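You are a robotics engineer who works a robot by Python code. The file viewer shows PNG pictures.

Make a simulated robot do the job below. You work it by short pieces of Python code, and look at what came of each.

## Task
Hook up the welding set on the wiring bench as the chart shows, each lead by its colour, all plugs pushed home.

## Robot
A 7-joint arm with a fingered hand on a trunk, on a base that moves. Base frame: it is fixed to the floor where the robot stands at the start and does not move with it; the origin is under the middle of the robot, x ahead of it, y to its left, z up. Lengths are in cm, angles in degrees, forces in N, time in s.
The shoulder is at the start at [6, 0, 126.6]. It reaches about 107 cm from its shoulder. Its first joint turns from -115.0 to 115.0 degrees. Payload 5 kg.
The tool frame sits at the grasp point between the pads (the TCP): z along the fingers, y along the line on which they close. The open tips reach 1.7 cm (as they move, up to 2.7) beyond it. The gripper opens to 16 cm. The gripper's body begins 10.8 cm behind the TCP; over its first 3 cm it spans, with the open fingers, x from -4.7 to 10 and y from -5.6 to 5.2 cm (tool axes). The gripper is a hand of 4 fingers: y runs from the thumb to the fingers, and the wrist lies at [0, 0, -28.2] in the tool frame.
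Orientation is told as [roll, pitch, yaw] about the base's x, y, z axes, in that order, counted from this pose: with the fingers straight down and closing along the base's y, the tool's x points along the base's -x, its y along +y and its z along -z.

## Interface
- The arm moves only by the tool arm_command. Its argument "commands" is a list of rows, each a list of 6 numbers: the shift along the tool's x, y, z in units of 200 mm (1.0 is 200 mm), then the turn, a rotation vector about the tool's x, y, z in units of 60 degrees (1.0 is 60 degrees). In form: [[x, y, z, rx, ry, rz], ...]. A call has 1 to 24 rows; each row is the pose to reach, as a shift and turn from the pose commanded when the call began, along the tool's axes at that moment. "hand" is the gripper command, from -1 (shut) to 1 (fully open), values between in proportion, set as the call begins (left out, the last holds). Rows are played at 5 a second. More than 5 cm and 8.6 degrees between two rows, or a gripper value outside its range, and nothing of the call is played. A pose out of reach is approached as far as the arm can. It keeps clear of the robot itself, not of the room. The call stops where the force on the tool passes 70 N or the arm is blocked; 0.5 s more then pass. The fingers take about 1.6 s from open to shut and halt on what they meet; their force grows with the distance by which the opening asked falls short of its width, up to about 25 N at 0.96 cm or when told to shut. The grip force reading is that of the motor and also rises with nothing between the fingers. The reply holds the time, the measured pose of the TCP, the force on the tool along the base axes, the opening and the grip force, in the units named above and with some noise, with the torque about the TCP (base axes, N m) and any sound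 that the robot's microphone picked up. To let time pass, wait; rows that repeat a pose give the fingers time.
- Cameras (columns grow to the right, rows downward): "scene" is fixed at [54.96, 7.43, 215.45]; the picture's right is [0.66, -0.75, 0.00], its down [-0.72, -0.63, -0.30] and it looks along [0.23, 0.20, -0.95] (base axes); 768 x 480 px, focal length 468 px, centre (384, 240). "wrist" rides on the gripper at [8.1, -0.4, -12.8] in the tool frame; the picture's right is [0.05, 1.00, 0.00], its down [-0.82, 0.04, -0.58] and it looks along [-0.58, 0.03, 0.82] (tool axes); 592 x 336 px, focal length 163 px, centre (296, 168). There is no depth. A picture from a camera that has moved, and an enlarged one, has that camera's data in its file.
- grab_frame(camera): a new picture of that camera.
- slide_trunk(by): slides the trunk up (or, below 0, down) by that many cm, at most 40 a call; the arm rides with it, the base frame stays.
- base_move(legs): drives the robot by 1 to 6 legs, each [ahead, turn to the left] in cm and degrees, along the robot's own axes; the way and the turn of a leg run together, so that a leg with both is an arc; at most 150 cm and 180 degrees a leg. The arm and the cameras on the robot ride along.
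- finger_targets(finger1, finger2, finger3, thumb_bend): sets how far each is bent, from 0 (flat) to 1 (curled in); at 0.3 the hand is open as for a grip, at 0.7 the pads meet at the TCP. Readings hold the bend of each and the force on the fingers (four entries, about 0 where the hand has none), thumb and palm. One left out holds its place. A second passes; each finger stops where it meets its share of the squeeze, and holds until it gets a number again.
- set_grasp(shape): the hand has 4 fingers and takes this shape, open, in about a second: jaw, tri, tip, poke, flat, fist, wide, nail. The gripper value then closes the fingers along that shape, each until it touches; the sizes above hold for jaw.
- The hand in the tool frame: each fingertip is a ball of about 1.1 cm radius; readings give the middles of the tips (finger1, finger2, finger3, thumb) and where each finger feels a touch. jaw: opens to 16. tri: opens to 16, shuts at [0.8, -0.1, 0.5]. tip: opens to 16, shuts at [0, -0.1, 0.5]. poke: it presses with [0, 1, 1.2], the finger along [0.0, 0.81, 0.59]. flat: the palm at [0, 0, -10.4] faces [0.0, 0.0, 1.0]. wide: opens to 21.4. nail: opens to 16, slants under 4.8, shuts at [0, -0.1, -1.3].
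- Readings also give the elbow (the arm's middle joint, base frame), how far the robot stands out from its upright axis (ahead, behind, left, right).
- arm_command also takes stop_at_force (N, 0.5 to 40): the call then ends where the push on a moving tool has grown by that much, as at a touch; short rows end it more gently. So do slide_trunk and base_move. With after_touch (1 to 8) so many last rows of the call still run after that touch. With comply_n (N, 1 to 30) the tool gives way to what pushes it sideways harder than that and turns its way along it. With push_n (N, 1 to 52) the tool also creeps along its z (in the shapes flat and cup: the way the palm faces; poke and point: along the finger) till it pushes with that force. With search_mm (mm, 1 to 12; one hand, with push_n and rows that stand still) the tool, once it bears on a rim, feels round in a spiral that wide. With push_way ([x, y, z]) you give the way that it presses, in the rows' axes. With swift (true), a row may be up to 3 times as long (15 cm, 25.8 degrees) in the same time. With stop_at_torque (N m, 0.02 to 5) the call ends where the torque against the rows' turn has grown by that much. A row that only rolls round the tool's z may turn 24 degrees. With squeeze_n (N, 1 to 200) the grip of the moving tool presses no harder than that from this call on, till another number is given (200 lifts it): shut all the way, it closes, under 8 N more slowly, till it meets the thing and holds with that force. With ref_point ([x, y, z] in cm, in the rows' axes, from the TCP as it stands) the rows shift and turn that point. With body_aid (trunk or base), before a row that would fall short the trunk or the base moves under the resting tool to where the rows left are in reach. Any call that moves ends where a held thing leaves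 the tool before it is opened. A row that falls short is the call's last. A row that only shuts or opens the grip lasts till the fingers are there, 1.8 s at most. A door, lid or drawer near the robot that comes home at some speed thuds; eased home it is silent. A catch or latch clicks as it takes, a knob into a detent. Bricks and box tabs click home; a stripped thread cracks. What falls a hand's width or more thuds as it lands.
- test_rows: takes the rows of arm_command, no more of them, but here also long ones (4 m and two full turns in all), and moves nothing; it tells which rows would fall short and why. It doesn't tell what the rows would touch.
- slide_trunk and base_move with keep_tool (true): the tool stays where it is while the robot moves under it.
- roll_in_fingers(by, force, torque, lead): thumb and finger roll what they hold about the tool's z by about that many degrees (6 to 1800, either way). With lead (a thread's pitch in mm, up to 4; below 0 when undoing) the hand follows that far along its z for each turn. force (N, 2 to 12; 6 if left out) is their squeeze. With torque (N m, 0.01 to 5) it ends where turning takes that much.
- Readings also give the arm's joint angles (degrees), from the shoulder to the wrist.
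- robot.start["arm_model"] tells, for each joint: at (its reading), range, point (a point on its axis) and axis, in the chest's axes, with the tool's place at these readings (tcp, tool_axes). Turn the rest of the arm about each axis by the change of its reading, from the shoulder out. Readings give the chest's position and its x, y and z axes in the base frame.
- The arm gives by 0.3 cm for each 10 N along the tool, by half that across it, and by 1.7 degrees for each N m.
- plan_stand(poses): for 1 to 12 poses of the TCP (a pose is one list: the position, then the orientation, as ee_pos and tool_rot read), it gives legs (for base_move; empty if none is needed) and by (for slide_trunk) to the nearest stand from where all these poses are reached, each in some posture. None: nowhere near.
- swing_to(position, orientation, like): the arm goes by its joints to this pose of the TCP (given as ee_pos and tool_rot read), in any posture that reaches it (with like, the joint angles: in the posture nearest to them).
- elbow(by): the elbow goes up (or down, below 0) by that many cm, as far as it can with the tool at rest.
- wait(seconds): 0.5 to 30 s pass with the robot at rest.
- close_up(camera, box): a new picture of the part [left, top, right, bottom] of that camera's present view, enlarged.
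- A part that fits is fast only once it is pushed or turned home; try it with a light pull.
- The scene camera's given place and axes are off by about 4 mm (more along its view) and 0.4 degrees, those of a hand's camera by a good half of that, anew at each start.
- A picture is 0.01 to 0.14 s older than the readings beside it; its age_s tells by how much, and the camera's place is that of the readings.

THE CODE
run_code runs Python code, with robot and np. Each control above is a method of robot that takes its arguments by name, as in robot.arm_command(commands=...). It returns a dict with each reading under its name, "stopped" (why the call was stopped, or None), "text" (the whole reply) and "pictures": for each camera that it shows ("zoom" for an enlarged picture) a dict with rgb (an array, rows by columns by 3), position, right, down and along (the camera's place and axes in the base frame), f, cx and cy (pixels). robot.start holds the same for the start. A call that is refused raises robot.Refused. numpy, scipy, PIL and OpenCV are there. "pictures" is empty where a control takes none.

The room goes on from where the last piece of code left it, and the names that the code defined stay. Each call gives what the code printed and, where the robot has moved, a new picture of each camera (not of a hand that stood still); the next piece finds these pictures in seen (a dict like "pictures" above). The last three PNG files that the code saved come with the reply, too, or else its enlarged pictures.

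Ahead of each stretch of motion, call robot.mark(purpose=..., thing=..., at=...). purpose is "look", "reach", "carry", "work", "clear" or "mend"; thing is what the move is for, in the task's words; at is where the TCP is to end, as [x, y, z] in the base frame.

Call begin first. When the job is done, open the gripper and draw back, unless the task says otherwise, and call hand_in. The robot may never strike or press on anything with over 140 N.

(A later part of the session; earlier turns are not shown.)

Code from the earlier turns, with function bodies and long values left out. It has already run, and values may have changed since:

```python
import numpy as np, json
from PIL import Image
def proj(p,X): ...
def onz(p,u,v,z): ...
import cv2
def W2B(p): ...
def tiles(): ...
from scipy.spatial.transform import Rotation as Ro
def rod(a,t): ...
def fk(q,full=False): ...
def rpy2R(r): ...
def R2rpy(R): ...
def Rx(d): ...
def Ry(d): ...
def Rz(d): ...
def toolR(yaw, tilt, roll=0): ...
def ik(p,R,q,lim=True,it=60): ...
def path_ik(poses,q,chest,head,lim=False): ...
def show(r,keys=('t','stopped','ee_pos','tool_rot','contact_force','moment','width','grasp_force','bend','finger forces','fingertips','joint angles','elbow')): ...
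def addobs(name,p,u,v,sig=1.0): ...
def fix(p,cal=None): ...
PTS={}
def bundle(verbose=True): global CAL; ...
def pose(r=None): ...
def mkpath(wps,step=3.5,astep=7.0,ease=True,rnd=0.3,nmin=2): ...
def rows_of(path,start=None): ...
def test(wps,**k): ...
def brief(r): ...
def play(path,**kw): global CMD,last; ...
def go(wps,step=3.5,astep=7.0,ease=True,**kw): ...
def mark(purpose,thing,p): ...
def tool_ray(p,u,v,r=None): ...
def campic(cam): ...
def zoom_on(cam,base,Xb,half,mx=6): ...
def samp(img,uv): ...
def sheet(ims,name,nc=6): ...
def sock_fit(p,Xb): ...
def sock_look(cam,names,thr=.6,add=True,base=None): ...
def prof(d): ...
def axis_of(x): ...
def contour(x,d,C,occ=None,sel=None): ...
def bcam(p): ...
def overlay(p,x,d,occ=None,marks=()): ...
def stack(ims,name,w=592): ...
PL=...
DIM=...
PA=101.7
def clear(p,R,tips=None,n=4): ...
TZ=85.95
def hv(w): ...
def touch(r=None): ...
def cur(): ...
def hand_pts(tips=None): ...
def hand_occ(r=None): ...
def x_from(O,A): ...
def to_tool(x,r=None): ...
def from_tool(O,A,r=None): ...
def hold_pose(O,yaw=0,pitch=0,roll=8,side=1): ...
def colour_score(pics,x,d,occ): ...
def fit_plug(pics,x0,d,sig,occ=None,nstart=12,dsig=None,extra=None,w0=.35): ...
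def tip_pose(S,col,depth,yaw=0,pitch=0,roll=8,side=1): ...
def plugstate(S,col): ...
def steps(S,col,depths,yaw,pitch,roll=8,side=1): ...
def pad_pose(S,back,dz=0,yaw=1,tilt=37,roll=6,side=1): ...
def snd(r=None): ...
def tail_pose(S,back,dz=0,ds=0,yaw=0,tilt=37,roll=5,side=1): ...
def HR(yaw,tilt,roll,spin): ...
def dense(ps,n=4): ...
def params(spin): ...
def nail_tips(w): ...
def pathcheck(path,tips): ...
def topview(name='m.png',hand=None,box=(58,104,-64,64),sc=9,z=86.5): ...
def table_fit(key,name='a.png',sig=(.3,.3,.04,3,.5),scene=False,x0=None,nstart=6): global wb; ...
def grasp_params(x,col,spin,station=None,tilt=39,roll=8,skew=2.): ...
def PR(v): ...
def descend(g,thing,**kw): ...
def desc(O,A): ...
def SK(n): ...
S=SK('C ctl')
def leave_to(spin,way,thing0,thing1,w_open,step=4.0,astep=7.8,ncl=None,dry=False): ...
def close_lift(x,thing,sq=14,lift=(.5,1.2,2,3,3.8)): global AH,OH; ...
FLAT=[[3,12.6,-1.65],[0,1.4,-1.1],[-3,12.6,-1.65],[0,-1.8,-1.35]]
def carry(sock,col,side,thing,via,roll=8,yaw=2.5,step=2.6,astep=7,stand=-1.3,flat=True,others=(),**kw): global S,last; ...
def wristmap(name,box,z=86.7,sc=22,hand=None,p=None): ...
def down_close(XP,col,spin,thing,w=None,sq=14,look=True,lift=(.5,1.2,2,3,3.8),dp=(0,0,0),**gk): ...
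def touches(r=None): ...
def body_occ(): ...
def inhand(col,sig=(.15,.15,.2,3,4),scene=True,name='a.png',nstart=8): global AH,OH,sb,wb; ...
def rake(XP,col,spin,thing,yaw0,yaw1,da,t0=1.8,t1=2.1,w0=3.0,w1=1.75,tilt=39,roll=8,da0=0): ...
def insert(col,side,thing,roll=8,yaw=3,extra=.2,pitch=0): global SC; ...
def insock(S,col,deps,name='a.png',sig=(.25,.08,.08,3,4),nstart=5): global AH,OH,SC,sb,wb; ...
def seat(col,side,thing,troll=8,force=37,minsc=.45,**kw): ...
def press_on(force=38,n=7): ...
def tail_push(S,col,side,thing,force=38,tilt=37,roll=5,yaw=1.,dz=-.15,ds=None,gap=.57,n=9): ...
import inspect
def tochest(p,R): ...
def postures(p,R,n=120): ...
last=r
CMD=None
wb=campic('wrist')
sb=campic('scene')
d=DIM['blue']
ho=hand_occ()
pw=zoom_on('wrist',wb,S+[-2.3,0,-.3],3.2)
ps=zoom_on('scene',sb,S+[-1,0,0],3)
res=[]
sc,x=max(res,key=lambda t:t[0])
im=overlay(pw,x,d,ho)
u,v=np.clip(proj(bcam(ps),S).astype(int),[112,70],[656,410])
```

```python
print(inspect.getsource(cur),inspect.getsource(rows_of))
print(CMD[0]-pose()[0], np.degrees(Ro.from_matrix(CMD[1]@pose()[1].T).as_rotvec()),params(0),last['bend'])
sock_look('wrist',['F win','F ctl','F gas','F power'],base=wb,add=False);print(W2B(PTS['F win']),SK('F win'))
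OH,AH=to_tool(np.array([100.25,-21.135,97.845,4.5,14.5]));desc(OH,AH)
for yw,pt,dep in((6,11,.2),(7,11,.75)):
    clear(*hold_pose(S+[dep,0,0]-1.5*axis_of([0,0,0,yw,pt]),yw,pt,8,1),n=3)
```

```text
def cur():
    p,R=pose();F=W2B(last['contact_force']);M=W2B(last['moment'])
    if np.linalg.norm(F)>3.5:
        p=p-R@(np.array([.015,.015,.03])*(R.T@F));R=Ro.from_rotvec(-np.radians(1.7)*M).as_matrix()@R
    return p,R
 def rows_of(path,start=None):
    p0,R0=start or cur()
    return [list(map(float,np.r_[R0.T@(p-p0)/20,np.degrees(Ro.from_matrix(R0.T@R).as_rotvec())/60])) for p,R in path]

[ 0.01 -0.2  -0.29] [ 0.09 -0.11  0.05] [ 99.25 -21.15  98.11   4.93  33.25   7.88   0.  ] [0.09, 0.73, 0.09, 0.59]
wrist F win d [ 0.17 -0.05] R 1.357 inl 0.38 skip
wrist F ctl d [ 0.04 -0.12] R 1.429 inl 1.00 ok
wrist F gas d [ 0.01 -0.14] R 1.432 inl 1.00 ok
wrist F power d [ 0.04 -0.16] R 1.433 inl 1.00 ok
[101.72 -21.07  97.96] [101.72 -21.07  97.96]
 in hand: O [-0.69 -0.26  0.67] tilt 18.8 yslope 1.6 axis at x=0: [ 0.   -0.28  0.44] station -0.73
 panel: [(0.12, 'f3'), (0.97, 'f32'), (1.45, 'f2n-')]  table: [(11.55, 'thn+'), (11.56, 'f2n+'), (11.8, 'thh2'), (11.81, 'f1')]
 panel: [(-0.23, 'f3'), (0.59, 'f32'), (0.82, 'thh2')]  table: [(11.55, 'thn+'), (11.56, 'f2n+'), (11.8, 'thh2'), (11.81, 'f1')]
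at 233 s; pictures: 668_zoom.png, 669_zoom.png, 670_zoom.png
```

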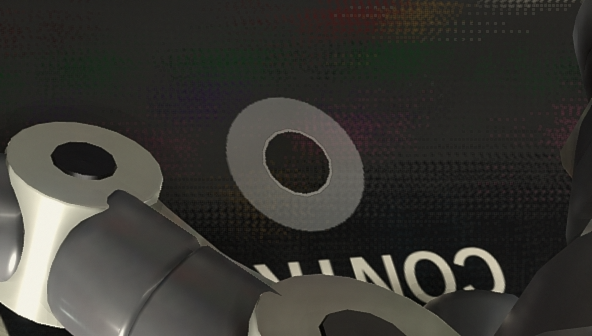

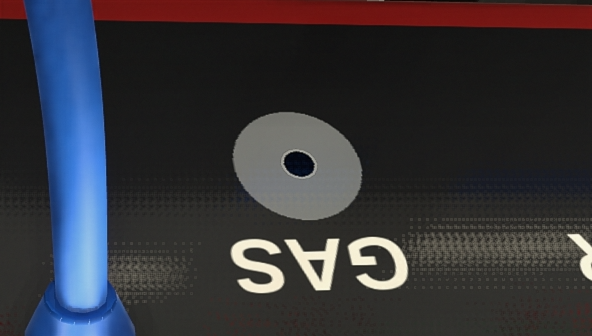

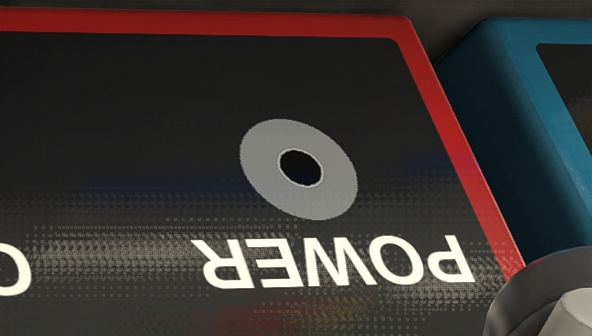

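```python
S2=S+[0,.03,-.13]
def tipfit(col,S_,sig=(.25,.15,.25,3,5),name='a.png',nstart=5,x0=None,upd=True):
    global OH,AH,wb
    wb=campic('wrist');d=DIM[col];ho=hand_occ();x0=from_tool(OH,AH) if x0 is None else x0
    pw=zoom_on('wrist',wb,x0[:3]-(d[2]-d[0])/2*axis_of(x0),(d[2]+d[0])/2+.3)
    x,dd,sc=fit_plug([pw],x0,d,sig,ho,nstart=nstart,w0=.2);t=x[:3]+d[0]*axis_of(x)
    c=bcam(pw)['position'];tp=c+(t-c)*(x0[0]+d[0]*axis_of(x0)[0]-c[0])/(t[0]-c[0])
    print('plug',x,'score %.2f'%sc,'tip-socket',t-S_,' at prior depth',tp-S_)
    im=overlay(pw,x,d,ho);u,v=proj(bcam(pw),S_).astype(int);cv2.drawMarker(im,(int(u),int(v)),(255,0,0),0,12)
    stack([(255*(np.asarray(pw['rgb'])/255)**.6).astype(np.uint8),im],name)
    if upd:OH,AH=to_tool(x)
    return x
P_,R_=pose();tip=np.array([101.70,-21.02,98.22])
def about(tip,d,yaw=0,pitch=0,PR_=None):
    P0,R0=PR_ or pose();Q=Rz(yaw)@Ry(-pitch);return tip+np.array(d)+Q@(P0-tip),Q@R0
mark('mend','blue lead, left plug',P_+[.5,0,-.2])
r=play([about(tip,[-.2,0,0]),about(tip,[-.25,-.02,-.2],.8),about(tip,[-.25,-.03,-.38],1.5),about(tip,[-.25,-.03,-.38],1.5)]);print(snd())
plugstate(S2,'blue');x=tipfit('blue',S2)
```

```text
t 233.6 stop None | p [ 99.21 -21.13  97.67] z [ 0.53  0.18 -0.83] | F [ 0.63  0.95 -1.  ] M [-0.01 -0.02  0.04] | w 12.26 g 5.3 ff [0.0, 5.2, 0.0, 0.0, 5.3, 0.1] | tips [[3.11, 11.64, -0.92], [-0.03, 1.33, -1.11], [-2.99, 11.69, -0.87], [0.0, -1.82, -1.34]] | q [2.2, 55.0, -34.6, 92.3, 74.7, 53.5, 162.4] el [ 64.22  -2.81 146.22]
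['touch: [-, [0.43, 0.57, -0.15], -, [0.72, -0.92, -0.09]]']
 tip-socket [-0.09 -0.06  0.  ] yaw,pitch [ 6.1 14.5]
plug [ 99.97 -21.12  97.55   8.12  15.78] score 0.32 tip-socket [-0.32  0.12  0.13]  at prior depth [-0.09  0.16  0.05]
at 234 s; pictures: scene, wrist, a.png
```

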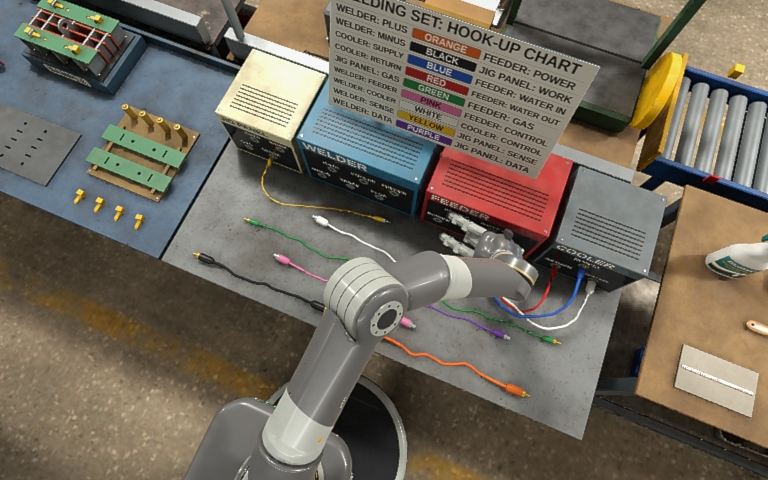

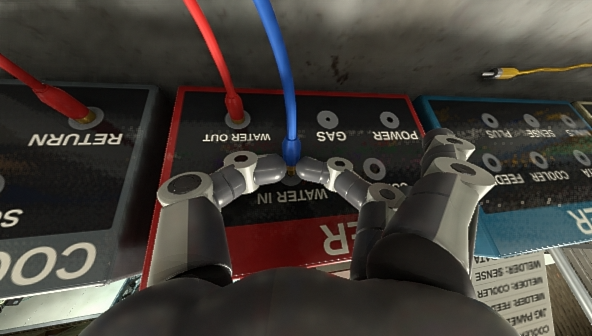

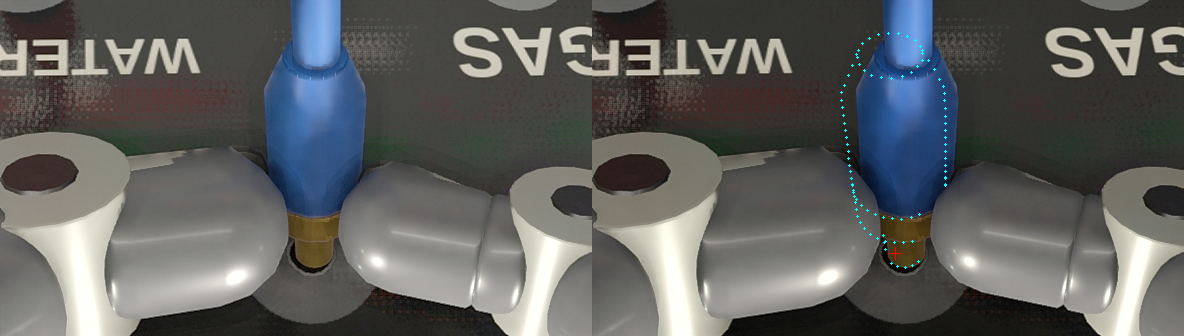

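```python
x=tipfit('blue',S2,x0=np.r_[S2+[-.12,.05,0]-1.5*axis_of([0,0,0,5,14.5]),5,14.5],sig=(.15,.1,.15,3,3),nstart=6)
P_,R_=pose();mark('work','blue lead, left plug',P_+[.9,0,.4])
r=play([(P_+d_,R_) for d_ in np.array([[.15,-.03,0],[.35,-.03,.03],[.5,-.02,.12],[.62,0,.25],[.75,0,.38],[.88,0,.45],[.88,0,.45]])],stop_at_force=7);print(snd())
plugstate(S2,'blue');x=tipfit('blue',S2,x0=np.r_[S2+[.6,0,0]-1.5*axis_of([0,0,0,4,6]),4,6],sig=(.3,.1,.15,3,5),nstart=10,name='b.png')
```

```text
plug [100.04 -21.01  97.52   5.62  15.77] score 0.54 tip-socket [-0.24  0.17  0.1 ]  at prior depth [-0.12  0.19  0.06]
t 235.5 stop stopped in row 7: the held thing left the tool; the commanded pose is now the measured one | p [ 99.89 -21.28  98.15] z [ 0.53  0.18 -0.83] | F [-0.32  0.32  0.8 ] M [-0.03 -0.02 -0.03] | w 12.46 g 0.1 ff [0.0, 0.0, 0.0, 0.0, 0.1, 0.0] | tips [[3.01, 12.25, -1.28], [-0.05, 0.79, -1.44], [-3.1, 12.34, -1.43], [-0.03, -1.36, -1.54]] | q [2.1, 55.4, -35.0, 90.8, 73.6, 53.9, 164.1] el [ 64.46  -2.68 145.93]
['heard: thud', 'stopped in row 7: the held thing left the tool; the commanded pose is now the measured one']
 tip-socket [0.44 0.02 0.58] yaw,pitch [ 5.62 15.77]
plug [100.79 -21.04  97.54   5.11   7.99] score 0.14 tip-socket [ 0.54  0.13 -0.08]  at prior depth [ 0.6   0.14 -0.1 ]
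at 236 s; pictures: scene, wrist, a.png, b.png
```

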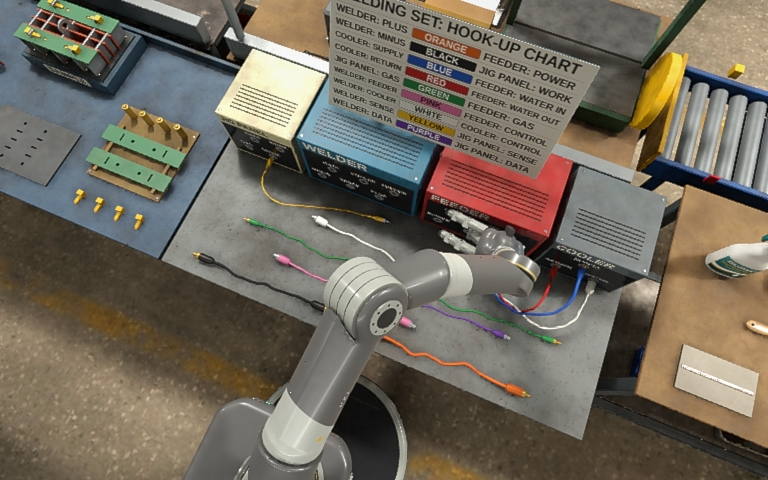

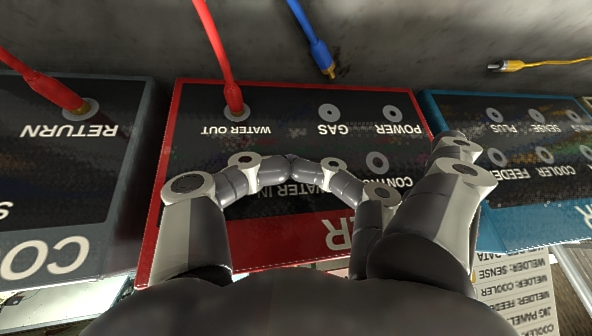

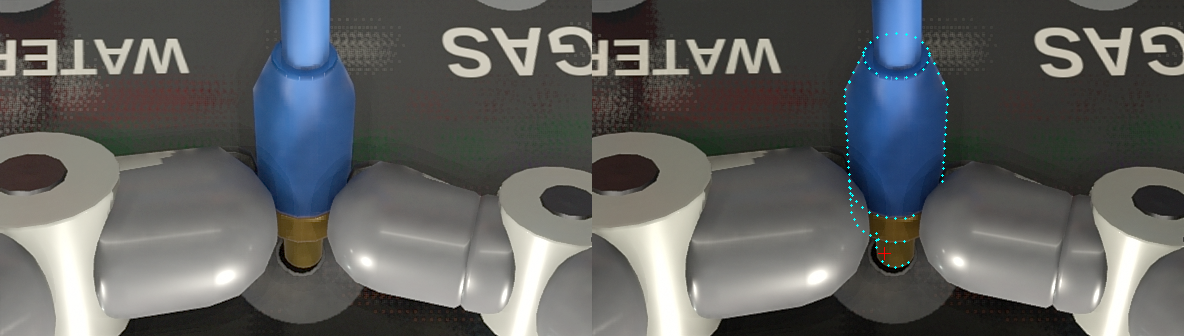

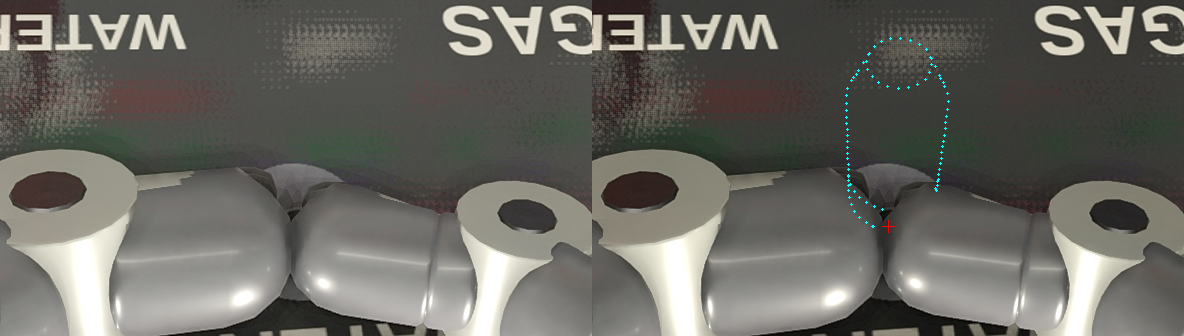

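```python
wb=campic('wrist');print(W2B(onz(wb,328,70,86.8)),W2B(onz(wb,316,42,86.8)))
a_=W2B(onz(wb,327,68,86.8));b_=W2B(onz(wb,315,40,86.8));yw=np.degrees(np.arctan2(*(a_-b_)[[1,0]]));PL['blueL']=[a_[0],a_[1],yw]
XP=table_fit('blueL',sig=(.6,.6,.04,6,.5),nstart=14)
topview('m.png',box=(74,104,-60,10),sc=14)
wristmap('b.png',(88,103,-32,-6),sc=30)
```

```text
[ 99.3  -16.11  86.8 ] [ 96.4  -18.41  86.8 ]
blueL [ 98.89 -15.87  86.81  41.96  -0.36] moved [-0.16  0.45  0.01  3.51 -0.36] score 0.61
at 236 s; pictures: a.png, m.png, b.png
```

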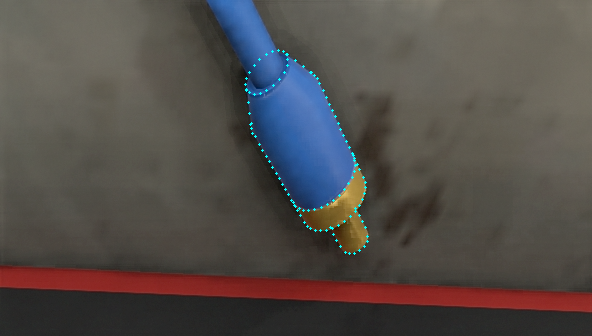

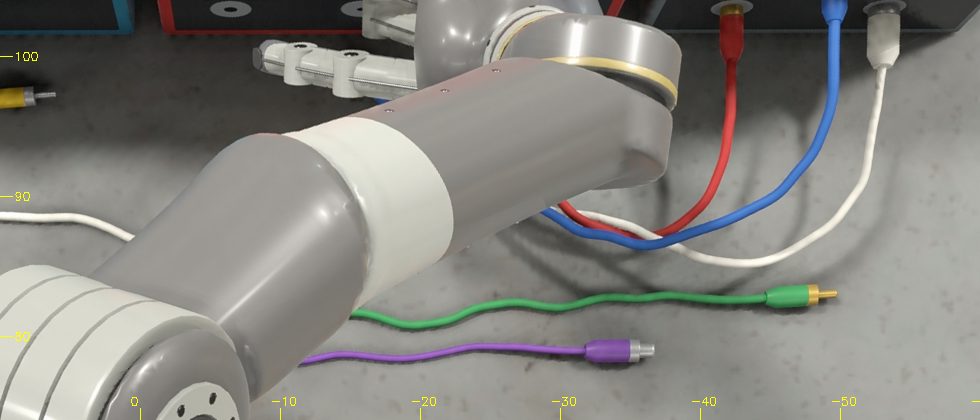

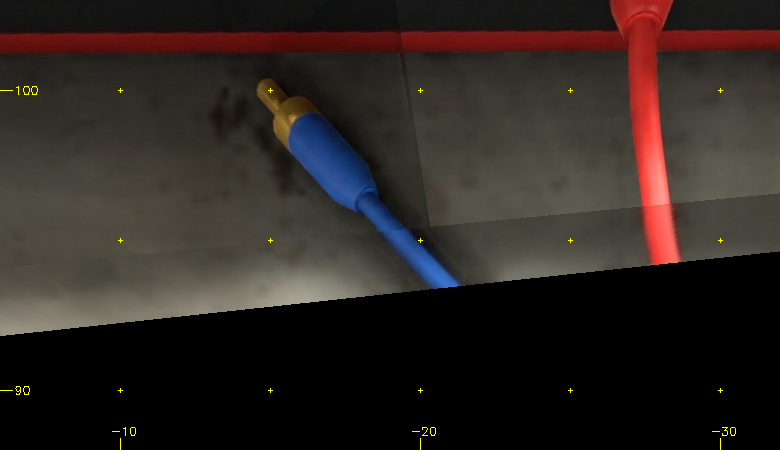

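```python
PLUGGED={'J sense':'yellow','C ctl':'white','C ret':'red','F wout':'red','C sup':'blue'}
LINKS=[('th','thh2'),('thh2','thh1'),('thh1','palm1'),('thh1','palm3'),('f2','f2h2'),('f2h2','f2h1'),('f1','f12'),('f12','f11'),('f3','f32'),('f32','f31'),('camL','camR')]
def obst(extra=()):
    O=[]
    for k,c in PLUGGED.items():
        S_=SK(k);d=DIM[c]
        for t in np.arange(.3,d[2],.6):O.append([S_[0]-t,S_[1],S_[2],d[3] if t<d[2]-.8 else d[3]*.7])
        for t in np.arange(.4,6,.7):O.append([S_[0]-d[2]-t,S_[1],S_[2]-.03*t*t,.35])
    return np.array(O+list(extra))
def hand_cloud(tips):
    S_=hand_pts(tips);C=[];N=[]
    for k,(c,r_) in S_.items():C.append([*c,r_]);N.append(k)
    for a,b in LINKS:
        for t in (.25,.5,.75):C.append(np.r_[np.array(S_[a][0])*(1-t)+np.array(S_[b][0])*t,min(1.15,S_[a][1]*(1-t)+S_[b][1]*t)]);N.append(a+'-'+b)
    return np.array(C,float),N
def gaps(p,R,tips,O=None):
    C,N=hand_cloud(tips);O=obst() if O is None else O;W=p+C[:,:3]@R.T
    D=np.linalg.norm(W[:,None]-O[None,:,:3],axis=2)-C[:,3:4]-O[None,:,3];i,j=np.unravel_index(D.argmin(),D.shape)
    pa=np.where(W[:,2]-C[:,3]<110,PA-W[:,0]-C[:,3],99);ta=W[:,2]-C[:,3]-TZ
    return 'plugs %.2f %s | panel %.2f %s | table %.2f %s'%(D[i,j],N[i],pa.min(),N[pa.argmin()],ta.min(),N[ta.argmin()])
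for stn in (2.0,2.3):
  for sk in (4,-2,-8):
    for tilt in (39,35):
        g=grasp_params(XP,'blue',0,station=stn,skew=sk,tilt=tilt);print(stn,sk,tilt,gaps(*PR(g),nail_tips(1.6)))
```

```text
2.0 4 39 plugs -1.18 thh1-palm1 | panel 0.30 thh1 | table 0.03 thn+
2.0 4 35 plugs -0.90 thh1-palm1 | panel 0.05 thh1 | table 0.07 thn+
2.0 -2 39 plugs -1.17 thh1-palm1 | panel 1.00 thh2 | table 0.03 thn+
2.0 -2 35 plugs -0.83 thh1-palm1 | panel 0.85 thh1 | table 0.07 thn+
2.0 -8 39 plugs -0.89 thh1-palm1 | panel 1.47 thh2 | table 0.03 thn+
2.0 -8 35 plugs -0.70 thh1-palm1 | panel 1.38 thh2 | table 0.07 thn+
2.3 4 39 plugs -1.26 thh1-palm1 | panel 0.53 thh1 | table 0.03 thn+
2.3 4 35 plugs -1.00 thh1-palm1 | panel 0.28 thh1 | table 0.07 thn+
2.3 -2 39 plugs -1.08 thh1-palm1 | panel 1.23 thh2 | table 0.03 thn+
2.3 -2 35 plugs -0.99 thh1-palm1 | panel 1.07 thh1 | table 0.07 thn+
2.3 -8 39 plugs -1.16 thh1-palm1 | panel 1.69 thh2 | table 0.03 thn+
2.3 -8 35 plugs -0.79 thh1-palm1 | panel 1.60 thh2 | table 0.07 thn+
at 236 s; pictures: none, as the robot has not moved
```

```python
_hp=hand_pts
def hand_pts(tips=None):
    S_=_hp(tips);S_['thb']=([0,-4.4,-10.8],1.4);return S_
LINKS=[('th','thh2'),('thh2','thh1'),('thh1','thb'),('f2','f2h2'),('f2h2','f2h1'),('f1','f12'),('f12','f11'),('f3','f32'),('f32','f31'),('camL','camR')]
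for stn in (1.4,1.9):
  for sk in (-2,-8):
    for tilt in (39,30,24):
        g=grasp_params(XP,'blue',0,station=stn,skew=sk,tilt=tilt);print(stn,sk,tilt,gaps(*PR(g),nail_tips(1.8)))
X2=XP+[-1.5,1.9,0,3,0];g2=grasp_params(X2,'blue',0,station=2.3,skew=0);print(gaps(*PR(g2),nail_tips(1.8)))
```

```text
1.4 -2 39 plugs -0.21 thh1-thb | panel 0.49 thh2 | table 0.01 thn+
1.4 -2 30 plugs 0.13 thh1 | panel -0.02 thh1 | table 0.12 thn+
1.4 -2 24 plugs 0.43 thh1 | panel -0.59 palm3 | table 0.20 thn+
1.4 -8 39 plugs -0.28 thh1 | panel 0.97 thh2 | table 0.01 thn+
1.4 -8 30 plugs -0.09 thh1 | panel 0.75 thh2 | table 0.12 thn+
1.4 -8 24 plugs 0.17 thh1 | panel -0.06 palm3 | table 0.20 thn+
1.9 -2 39 plugs -0.44 thh1-thb | panel 0.87 thh2 | table 0.01 thn+
1.9 -2 30 plugs -0.19 thh1 | panel 0.36 thh1 | table 0.12 thn+
1.9 -2 24 plugs 0.10 thh1 | panel -0.22 palm3 | table 0.20 thn+
1.9 -8 39 plugs -0.50 thh1 | panel 1.34 thh2 | table 0.01 thn+
1.9 -8 30 plugs -0.41 thh1 | panel 1.12 thh2 | table 0.12 thn+
1.9 -8 24 plugs -0.17 thh1 | panel 0.32 palm3 | table 0.20 thn+
plugs 0.21 palm1 | panel 2.01 thh1 | table 0.01 thn+
at 236 s; pictures: none, as the robot has not moved
```

```python
def pathgaps(path,tips,O=None):
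    C,N=hand_cloud(tips);O=obst() if O is None else O;best=[(99,),(99,),(99,)]
    for n,(p,R) in enumerate(path):
        W=p+C[:,:3]@R.T;D=(np.linalg.norm(W[:,None]-O[None,:,:3],axis=2)-C[:,3:4]-O[None,:,3]).min(1)
        pa=np.where(W[:,2]-C[:,3]<110,PA-W[:,0]-C[:,3],99);ta=W[:,2]-C[:,3]-TZ
        for k,v in enumerate((D,pa,ta)):
            if v.min()<best[k][0]:best[k]=(round(float(v.min()),2),N[v.argmin()],n)
    print(' rows %d | plugs %s | panel %s | table %s'%(len(path),*best))
g=grasp_params(XP,'blue',0,station=1.6,skew=-4,tilt=32);nrm=np.array([-np.sin(np.radians(42)),np.cos(np.radians(42)),0]);g[:3]+=.15*nrm
p0=params(0)
wps=dense([p0,p0+[-1.8,.5,0,2,0,0,0],np.array([96.6,-17.5,94.3,30,32,8,0]),g+[-.3,.2,4.5,0,0,0,0],g+[0,0,2.4,0,0,0,0]])
path=mkpath(wps,2.2,6);pathgaps(path[2:],nail_tips(1.6));print(gaps(*PR(g+[0,0,.7,0,0,0,0]),nail_tips(1.6)))
mark('mend','blue lead, left plug',PR(g)[0])
r=play(path[:3]);r=play(path[3:],hand=hv(1.6));print(snd())
XP=table_fit('blueL',sig=(.2,.2,.04,2,.5),nstart=5,x0=XP)
```

```text
rows 7 | plugs (0.79, 'thh1', 6) | panel (0.71, 'thh1', 6) | table (2.51, 'thn+', 6)
plugs 0.01 thh1 | panel 0.71 thh1 | table 0.81 thn+
t 236.8 stop None | p [ 97.36 -19.1   96.41] z [ 0.48  0.28 -0.83] | F [-0.32  0.95  0.4 ] M [-0.02  0.02  0.02] | w 13.05 g 0.0 ff [0.1, 0.0, 0.1, 0.0, 0.0, 0.0] | tips [[2.97, 12.8, -1.8], [-0.05, 0.79, -1.44], [-2.99, 12.71, -1.78], [-0.03, -1.36, -1.54]] | q [5.1, 55.5, -31.8, 91.7, 68.5, 59.1, 152.3] el [ 64.68  -4.43 145.82]
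t 238.4 stop None | p [ 97.52 -16.79  88.91] z [ 0.35  0.41 -0.84] | F [-0.09  0.03  0.2 ] M [-0.02  0.02 -0.01] | w 1.6 g 0.1 ff [0.0, 0.1, 0.0, 0.0, 0.1, 0.1] | tips [[3.0, 12.2, -1.2], [-0.01, 1.82, -1.23], [-2.97, 12.47, -1.52], [-0.03, -2.09, -1.4]] | q [9.9, 66.4, -26.7, 78.7, 57.7, 66.6, 140.8] el [ 67.04  -7.74 139.08]
[]
blueL [ 98.88 -15.98  86.78  41.69  -0.49] moved [-0.01 -0.11 -0.02 -0.26 -0.13] score 0.60
at 238 s; pictures: scene, wrist, a.png
```

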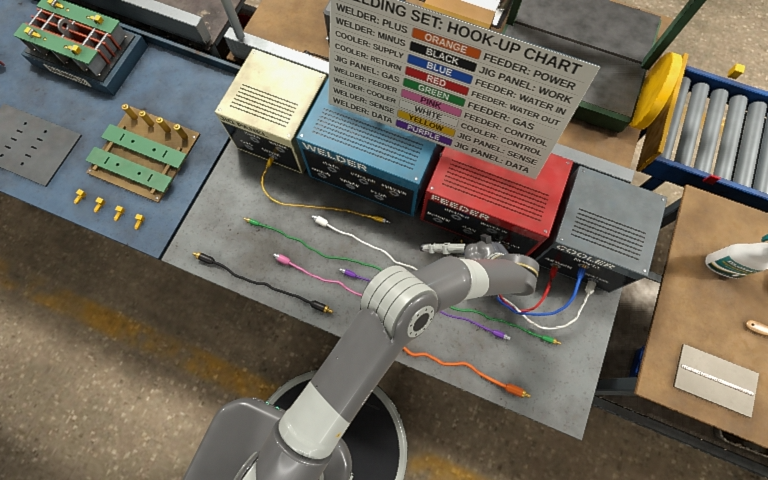

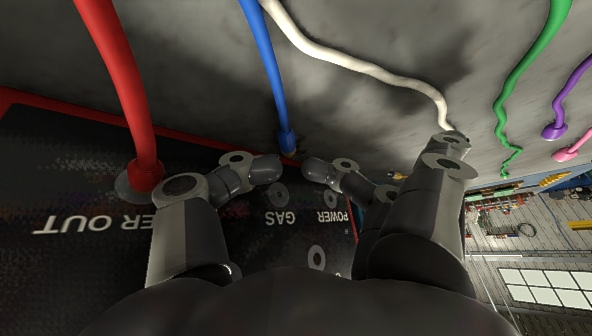

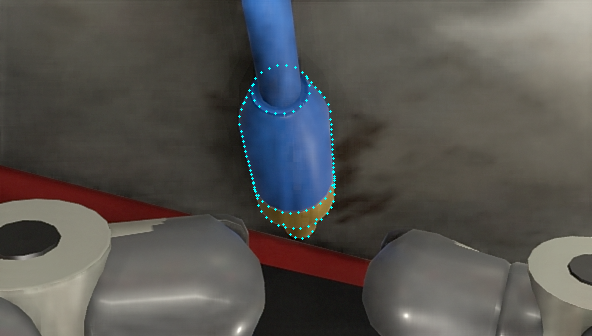

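```python
g=grasp_params(XP,'blue',0,station=1.6,skew=-4,tilt=32);g[:3]+=.1*nrm
X2=XP+np.r_[2.0*nrm,2,0];g2=grasp_params(X2,'blue',0,station=2.15,skew=0);g2[:3]+=.1*nrm
up=lambda g,z:g+[0,0,z,0,0,0,0]
r=play([PR(up(g,z)) for z in (1.9,1.3,.8)]+[PR(up(g+(g2-g)*t,z)) for t,z in((.12,.5),(.35,.4),(.6,.35),(.85,.35),(1,.3))],stop_at_force=5);print(snd())
if not r['stopped']:
    p,R=PR(g2);r=go([(p+[0,0,-.5],R)],step=.3,ease=False,stop_at_force=3.5);print(snd());print(' above plan by',pose()[0]-p)
XP=table_fit('blueL',sig=(.3,.3,.04,4,.5),nstart=8,x0=X2);print(params(0))
```

```text
t 240.6 stop None | p [ 96.05 -15.68  86.78] z [ 0.38  0.51 -0.77] | F [-0.19  0.38 -0.3 ] M [ 0.01 -0.   -0.03] | w 1.62 g 0.1 ff [0.1, 0.0, 0.1, 0.1, 0.0, 0.0] | tips [[3.02, 12.31, -1.32], [-0.01, 1.82, -1.23], [-2.97, 12.47, -1.52], [-0.03, -2.09, -1.4]] | q [15.8, 68.6, -21.0, 79.4, 59.3, 69.8, 127.7] el [ 66.93 -10.9  137.54]
[]
t 241.9 stop stopped in row 3: the force on the tool changed by as much as was asked; the commanded pose now lies on the row's line, as far along as the tool got | p [ 95.9  -15.82  86.62] z [ 0.38  0.51 -0.77] | F [-0.66 -0.41  3.2 ] M [-0.03 -0.01  0.  ] | w 1.58 g 0.1 ff [0.1, 0.0, 0.0, 0.0, 2.3, 0.1] | tips [[3.03, 12.53, -1.59], [-0.01, 1.82, -1.23], [-2.97, 12.47, -1.52], [-0.02, -1.94, -1.43]] | q [16.0, 68.8, -20.9, 79.2, 59.5, 69.7, 127.5] el [ 66.56 -10.94 137.25]
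['touch: [-, -, -, [0.78, -2.17, -0.17]]', "stopped in row 3: the force on the tool changed by as much as was asked; the commanded pose now lies on the row's line, as far along as the tool got"]
 above plan by [ 0.05 -0.06  0.09]
blueL [ 97.42 -14.54  86.75  48.43  -1.15] moved [-0.12 -0.04 -0.03  4.74 -0.66] score 0.54
[ 95.97 -15.97  86.66  43.59  39.05   7.96   0.  ]
at 242 s; pictures: scene, wrist, a.png
```

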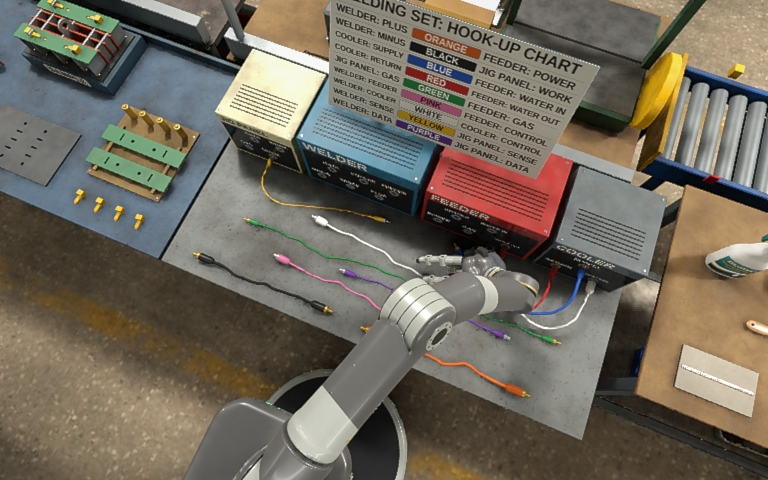

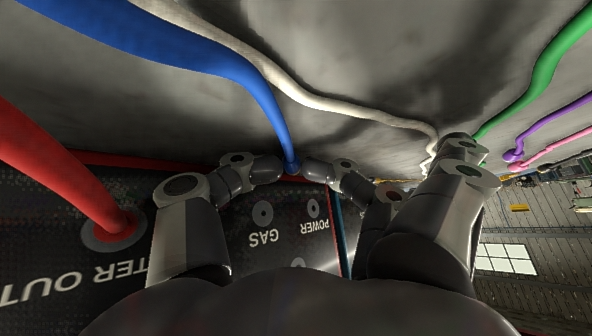

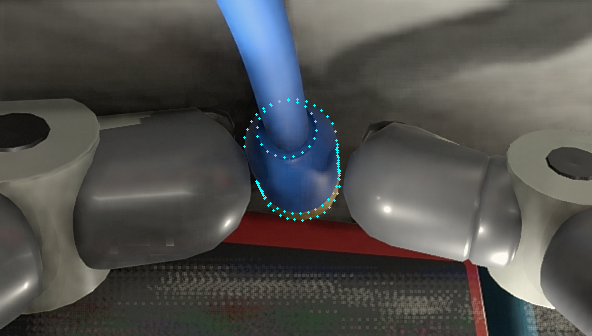

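```python
r=close_lift(XP+[0,0,0,-3,0],'blue lead, left plug',sq=200);print(snd());x=inhand('blue',sig=(.25,.25,.2,4,4))
```

```text
t 243.0 stop None | p [ 95.97 -15.89  86.6 ] z [ 0.38  0.52 -0.77] | F [-1.08  0.88  2.1 ] M [ 0.16  0.25 -0.02] | w 0.78 g 20.2 ff [0.0, 11.2, 0.0, 0.0, 11.0, 0.0] | tips [[2.95, 11.95, -0.97], [-0.02, 1.55, -1.15], [-2.93, 11.26, -0.58], [0.04, -1.75, -1.4]] | q [15.9, 68.8, -21.0, 79.1, 59.2, 70.0, 127.9] el [ 66.51 -10.85 137.3 ]
['mean force: [-0.03, -0.07, 1.43]', 'touch: [-, [-0.14, 0.84, -0.26], -, [0.12, -0.8, -0.55]]']
t 244.5 stop None | p [ 95.88 -15.77  90.33] z [ 0.38  0.51 -0.77] | F [-0.54 -0.03 -0.4 ] M [0. 0. 0.] | w 0.53 g 11.7 ff [0.0, 10.6, 0.0, 0.1, 10.8, 0.0] | tips [[2.93, 9.49, 0.43], [-0.11, 1.52, -1.02], [-3.07, 10.67, -0.01], [-0.04, -1.57, -1.46]] | q [15.1, 64.5, -21.9, 81.9, 57.5, 71.1, 128.7] el [ 66.1  -10.3  140.31]
['touch: [-, [-0.11, 0.83, -0.32], -, [0.14, -0.79, -0.34]]']
plug [ 97.33 -14.36  90.32  49.09  -1.32] score 0.48 n 1
plug [ 97.52 -14.35  90.22  46.98  -2.05] score 0.51 n 2
 in hand: O [-1.63 -0.12  1.43] tilt 41.5 yslope 3.0 axis at x=0: [ 0.   -0.23 -0.  ] station -2.18
at 245 s; pictures: scene, wrist, a.png
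```

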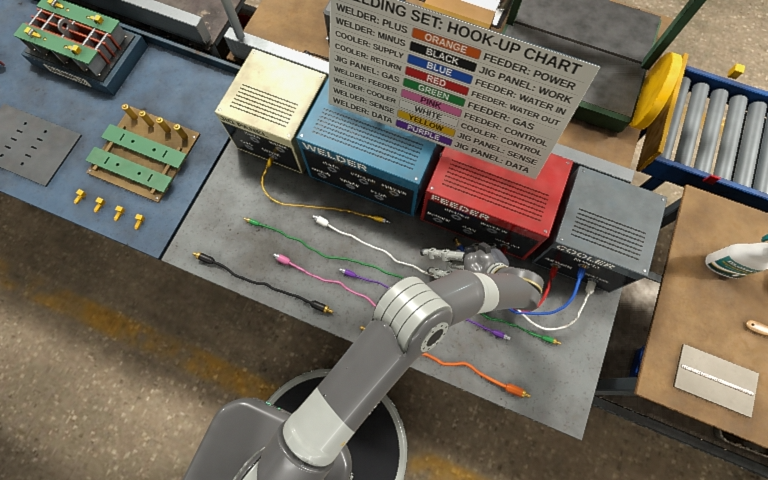

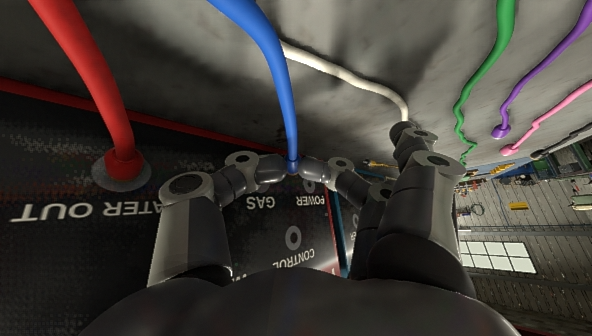

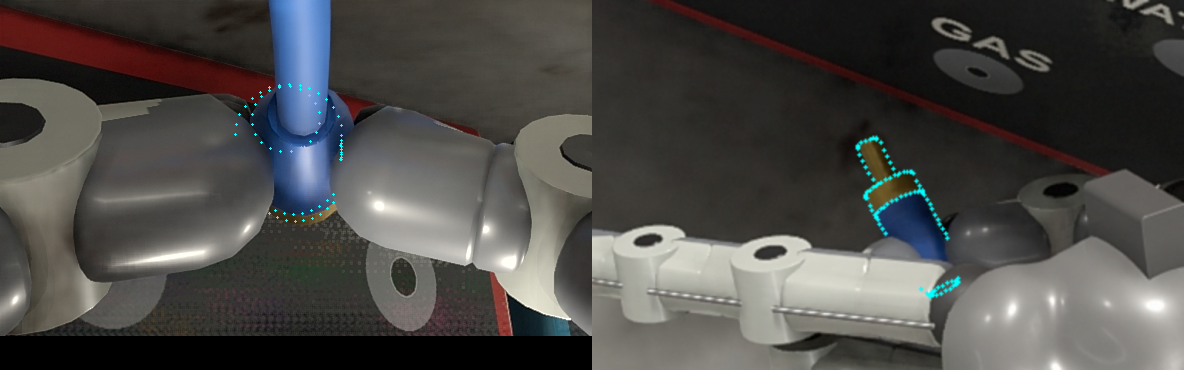

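```python
def square(ys=0):
    global OH,AH
    t=np.array(last['fingertips']);c=OH-(OH[0]/AH[0])*AH;L=np.linalg.norm(OH-c);c[1]=(t[1][1]+t[3][1])/2+.02
    A=AH*[1,0,1];A/=np.linalg.norm(A);A[1]=np.tan(np.radians(ys));A/=np.linalg.norm(A);AH=A;OH=c+L*A
square(0);x=inhand('blue',sig=(.2,.2,.2,2,3),nstart=10)
def carry(sock,col,side,thing,via,roll=8,yaw=2.5,step=2.6,astep=7,stand=-1.2,flat=True,others=(),pitch=0,**kw):
    global last,S
    S=SK(sock);w=tip_pose(S,col,stand,yaw*side,pitch,roll,side);w0=tip_pose(S,col,stand-1.2,yaw*side,pitch,roll,side)
    wps=[hold_pose(v[:3],v[3],0,roll,side) for v in via]+[w0,w];path=mkpath(wps,step,astep);pathgaps(path,FLAT)
    mark('carry',thing,w[0])
    if flat:last=robot.finger_targets(finger1=0,finger3=0)
    r=play(path,**kw);print(snd())
    x=inhand(col,sig=(.15,.15,.2,2,4),nstart=10);sock_look('wrist',[sock]+list(others),base=wb);bundle(False);S=SK(sock);print(S);plugstate(S,col);return r
r=carry('F win','blue',1,'blue lead, left plug',via=[[96.6,-16,95.5,32]],yaw=3,others=['F ctl','F gas','F power'])
```

```text
plug [ 97.24 -14.05  90.21  46.83  -0.9 ] score 0.44 n 1
plug [ 97.51 -14.34  90.26  43.49  -0.65] score 0.51 n 2
 in hand: O [-1.65 -0.1   1.41] tilt 39.6 yslope -0.3 axis at x=0: [-0.   -0.09  0.05] station -2.14
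 rows 8 | plugs (3.13, 'thh1', 0) | panel (2.84, 'thh2', 0) | table (5.06, 'thn+', 0)
t 247.5 stop None | p [ 96.82 -21.12  98.28] z [ 0.63  0.15 -0.76] | F [-0.03  0.22 -0.5 ] M [-0.01 -0.01  0.04] | w 13.0 g 10.5 ff [0.0, 9.9, 0.0, 0.1, 9.9, 0.0] | tips [[3.0, 12.47, -1.6], [-0.08, 1.42, -1.08], [-3.02, 12.43, -1.39], [-0.01, -1.59, -1.29]] | q [6.5, 49.8, -28.3, 102.5, 89.3, 49.2, 147.3] el [ 62.63  -4.94 148.91]
['touch: [-, [-0.09, 0.69, -0.25], -, [0.18, -0.88, -0.18]]']
plug [ 99.09 -21.01  98.39   1.1   -1.36] score 0.49 n 1
plug [ 98.97 -21.05  98.44   0.96  -1.17] score 0.56 n 2
 in hand: O [-1.76 -0.04  1.25] tilt 40.8 yslope -2.7 axis at x=0: [ 0.    0.07 -0.26] station -2.32
wrist F win d [-0.07  0.1 ] R 1.379 inl 0.51 skip
wrist F ctl d [-0.02  0.08] R 1.426 inl 1.00 ok
wrist F gas d [-0.03  0.07] R 1.428 inl 1.00 ok
wrist F power d [-0.02  0.05] R 1.428 inl 1.00 ok
rms 0.34 {'scene': array([-0.27,  0.2 , -0.37, -0.12,  0.04,  0.17]), 'wrist': array([ 0.35, -0.21, -0.11, -0.29, -0.05,  0.01])} []
[101.72 -21.07  97.97]
 tip-socket [-1.25  0.05  0.44] yaw,pitch [ 0.96 -1.17]
at 247 s; pictures: scene, wrist, a.png
```

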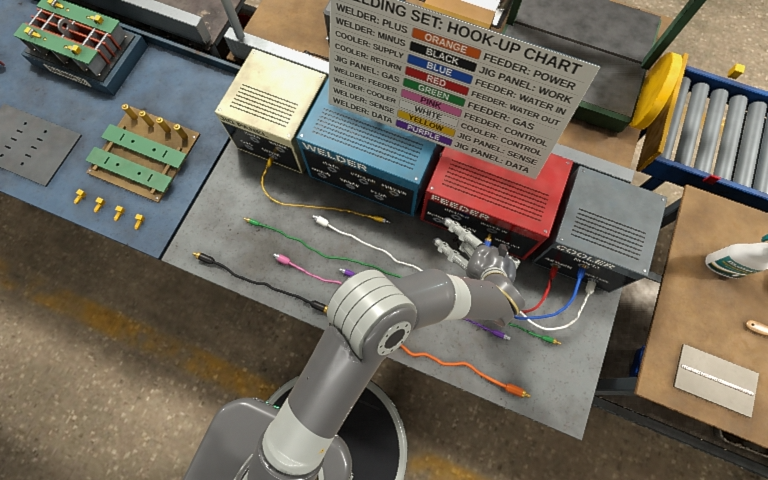

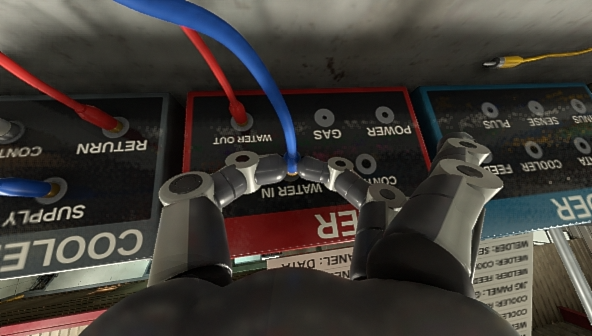

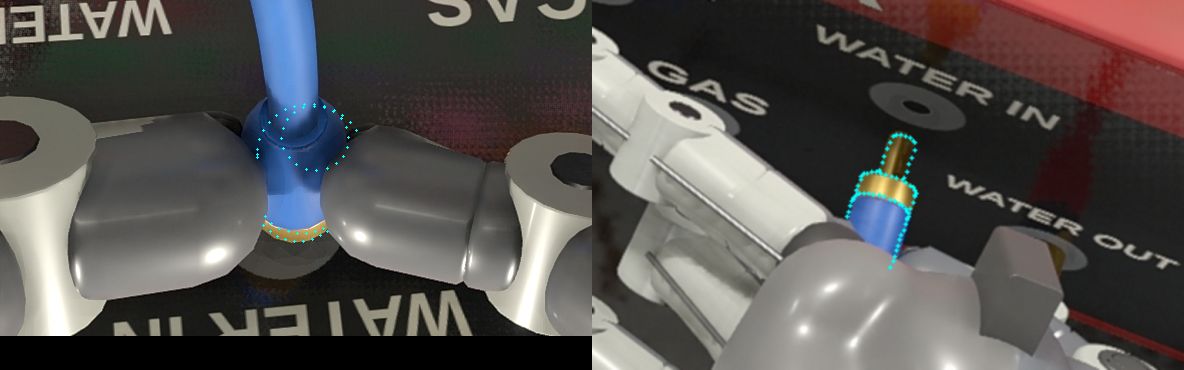

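```python
OH,AH=to_tool(np.array([98.97,-21.05,98.44,4,1.5]));x=inhand('blue',sig=(.1,.08,.1,1.2,2),nstart=8,name='b.png')
def near(col,side,thing,roll=8,yaw=3,pitch=0,depth=-.4,dS=(0,0,0)):
    Lp=DIM[col][0];St=S+np.array(dS);A=axis_of([0,0,0,yaw*side,pitch]);w=hold_pose(St+[depth,0,0]-Lp*A,yaw*side,pitch,roll,side)
    mark('work',thing,w[0]+[Lp*.62-depth,0,0]);P_,R_=pose();rv=Ro.from_matrix(w[1]@R_.T).as_rotvec();dv=w[0]-P_
    r=play([(P_+dv*np.array([a,b,b]),Ro.from_rotvec(rv*b).as_matrix()@R_) for a,b in((.2,.5),(.6,1),(1,1))]);plugstate(St,col);return r
r=near('blue',1,'blue lead, left plug',dS=(0,-.02,.05))
x=inhand('blue',sig=(.08,.06,.1,1.,2),nstart=6);sock_look('wrist',['F win','F ctl','F gas'],base=wb,add=False);plugstate(S,'blue')
```

```text
plug [ 98.91 -21.11  98.47   4.39   4.32] score 0.59 n 1
plug [ 99.03 -21.05  98.45   5.03   4.56] score 0.61 n 2
 in hand: O [-1.8  -0.05  1.29] tilt 35.7 yslope 2.1 axis at x=0: [ 0.   -0.13 -0.01] station -2.22
t 248.5 stop None | p [ 97.55 -21.12  97.92] z [ 0.58  0.11 -0.81] | F [-0.09 -0.6   0.  ] M [-0.01 -0.02  0.01] | w 13.0 g 10.2 ff [0.0, 9.9, 0.0, 0.1, 9.9, 0.0] | tips [[3.0, 12.47, -1.6], [-0.08, 1.42, -1.08], [-3.02, 12.43, -1.39], [-0.01, -1.59, -1.29]] | q [3.5, 50.5, -30.3, 99.6, 83.4, 45.4, 159.6] el [ 63.27  -3.09 148.55]
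 tip-socket [-0.45  0.03 -0.1 ] yaw,pitch [2.84 0.14]
plug [ 99.69 -21.05  97.94   2.22   0.59] score 0.54 n 1
plug [ 99.75 -21.09  97.92   1.64   0.37] score 0.55 n 2
 in hand: O [-1.78  0.01  1.27] tilt 35.3 yslope 1.0 axis at x=0: [ 0.   -0.03  0.01] station -2.18
wrist F win d [ 0.01 -0.06] R 1.469 inl 0.51 skip
wrist F ctl d [0.07 0.02] R 1.425 inl 1.00 ok
wrist F gas d [0.07 0.02] R 1.429 inl 1.00 ok
 tip-socket [-0.48  0.03 -0.04] yaw,pitch [1.64 0.37]
at 248 s; pictures: scene, wrist, b.png, a.png
```

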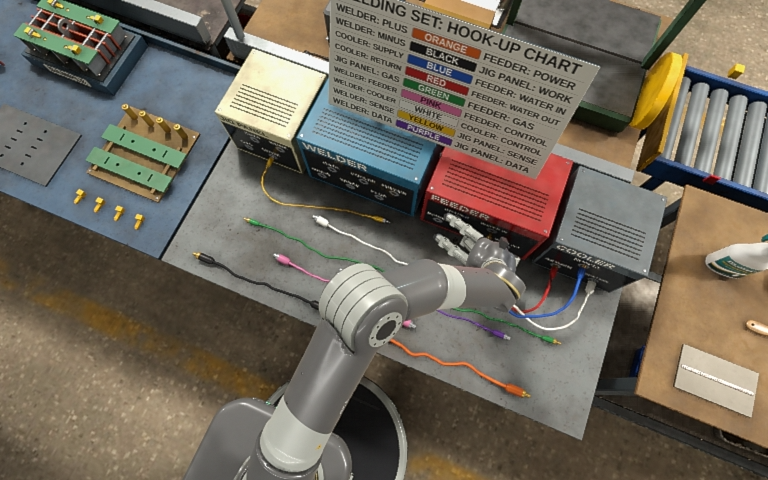

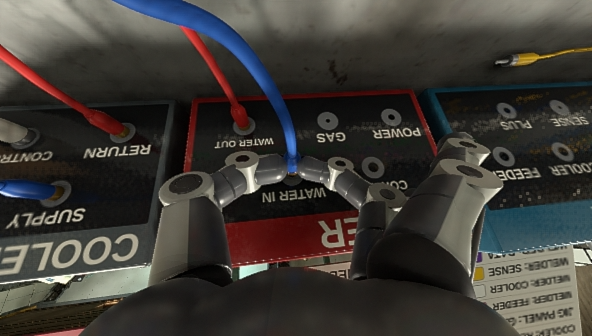

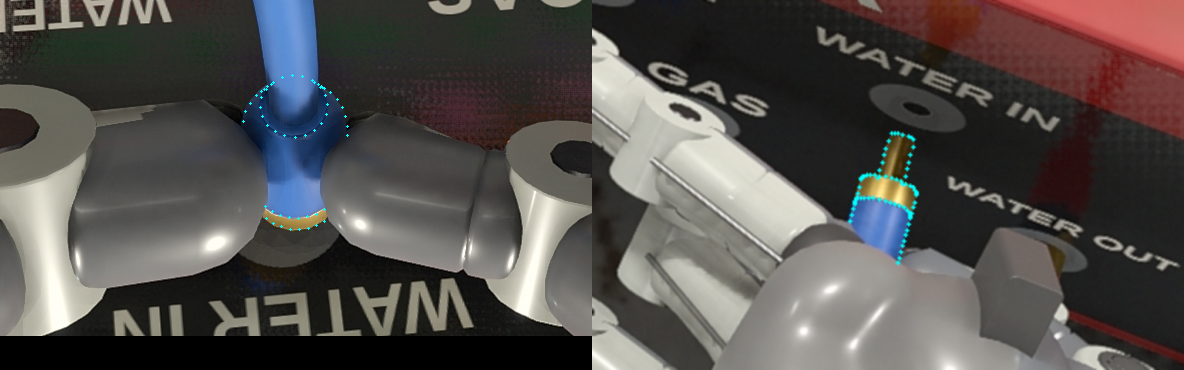

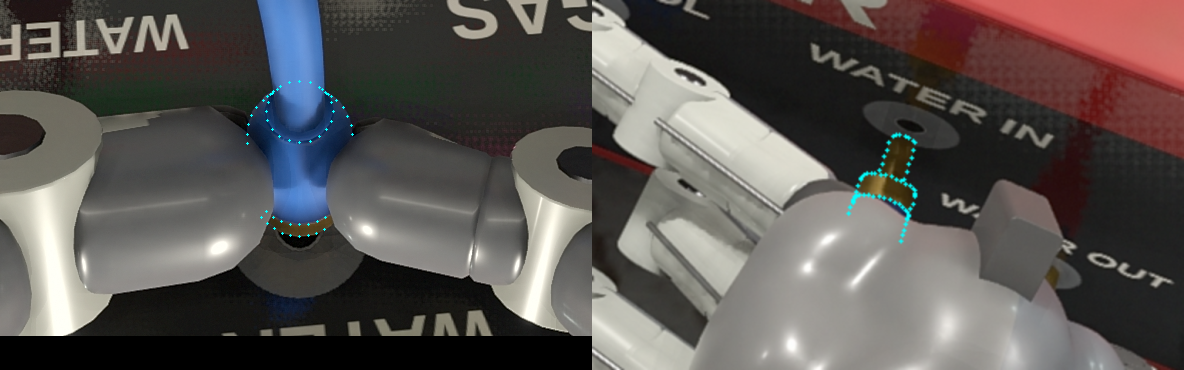

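```python
def feed(col,thing,dS=(0,0,0),extra=.12,f=7):
    Lp=DIM[col][0];t=plugstate(S+np.array(dS),col);P_,R_=pose();end=Lp*.62+extra
    deps=[x_ for x_ in (-.25,-.05,.15,.35,.55,.8,1.05) if t[0]+.1<x_<end-.1]+[end,end];e=-t*[0,1,1]*.8
    mark('work',thing,P_+[end-t[0],0,0]);r=play([(P_+e+[d_-t[0],0,0],R_) for d_ in deps],stop_at_force=f);print(snd());plugstate(S,col)
    x=insock(S,col,[0,.4,Lp*.6],sig=(.15,.08,.1,3,4),nstart=5,name='b.png');return S[0]-x[0]
gap=feed('blue','blue lead, left plug',dS=(0,.04,.01))
```

```text
tip-socket [-0.48 -0.01 -0.05] yaw,pitch [1.64 0.37]
t 250.3 stop None | p [ 98.97 -21.2   97.85] z [ 0.58  0.12 -0.81] | F [-5.95  1.44  1.9 ] M [ 0.   -0.03  0.05] | w 13.01 g 11.6 ff [0.0, 12.6, 0.0, 0.0, 10.8, 0.1] | tips [[3.0, 12.47, -1.6], [-0.08, 1.42, -1.08], [-3.02, 12.43, -1.39], [-0.03, -1.73, -1.3]] | q [3.4, 52.1, -30.4, 96.6, 82.0, 45.4, 162.5] el [ 63.31  -3.18 147.87]
['touch: [-, [0.08, 0.76, -0.09], -, [0.3, -0.8, -0.23]]']
 tip-socket [ 0.94 -0.04 -0.12] yaw,pitch [1.84 0.17]
gap 0.68 score 0.44 [(1.54, 0.28), (1.02, 0.34), (0.68, 0.44)]
 tip-socket [ 0.82 -0.   -0.  ] yaw,pitch [0.87 2.65]
at 251 s; pictures: scene, wrist, b.png
```

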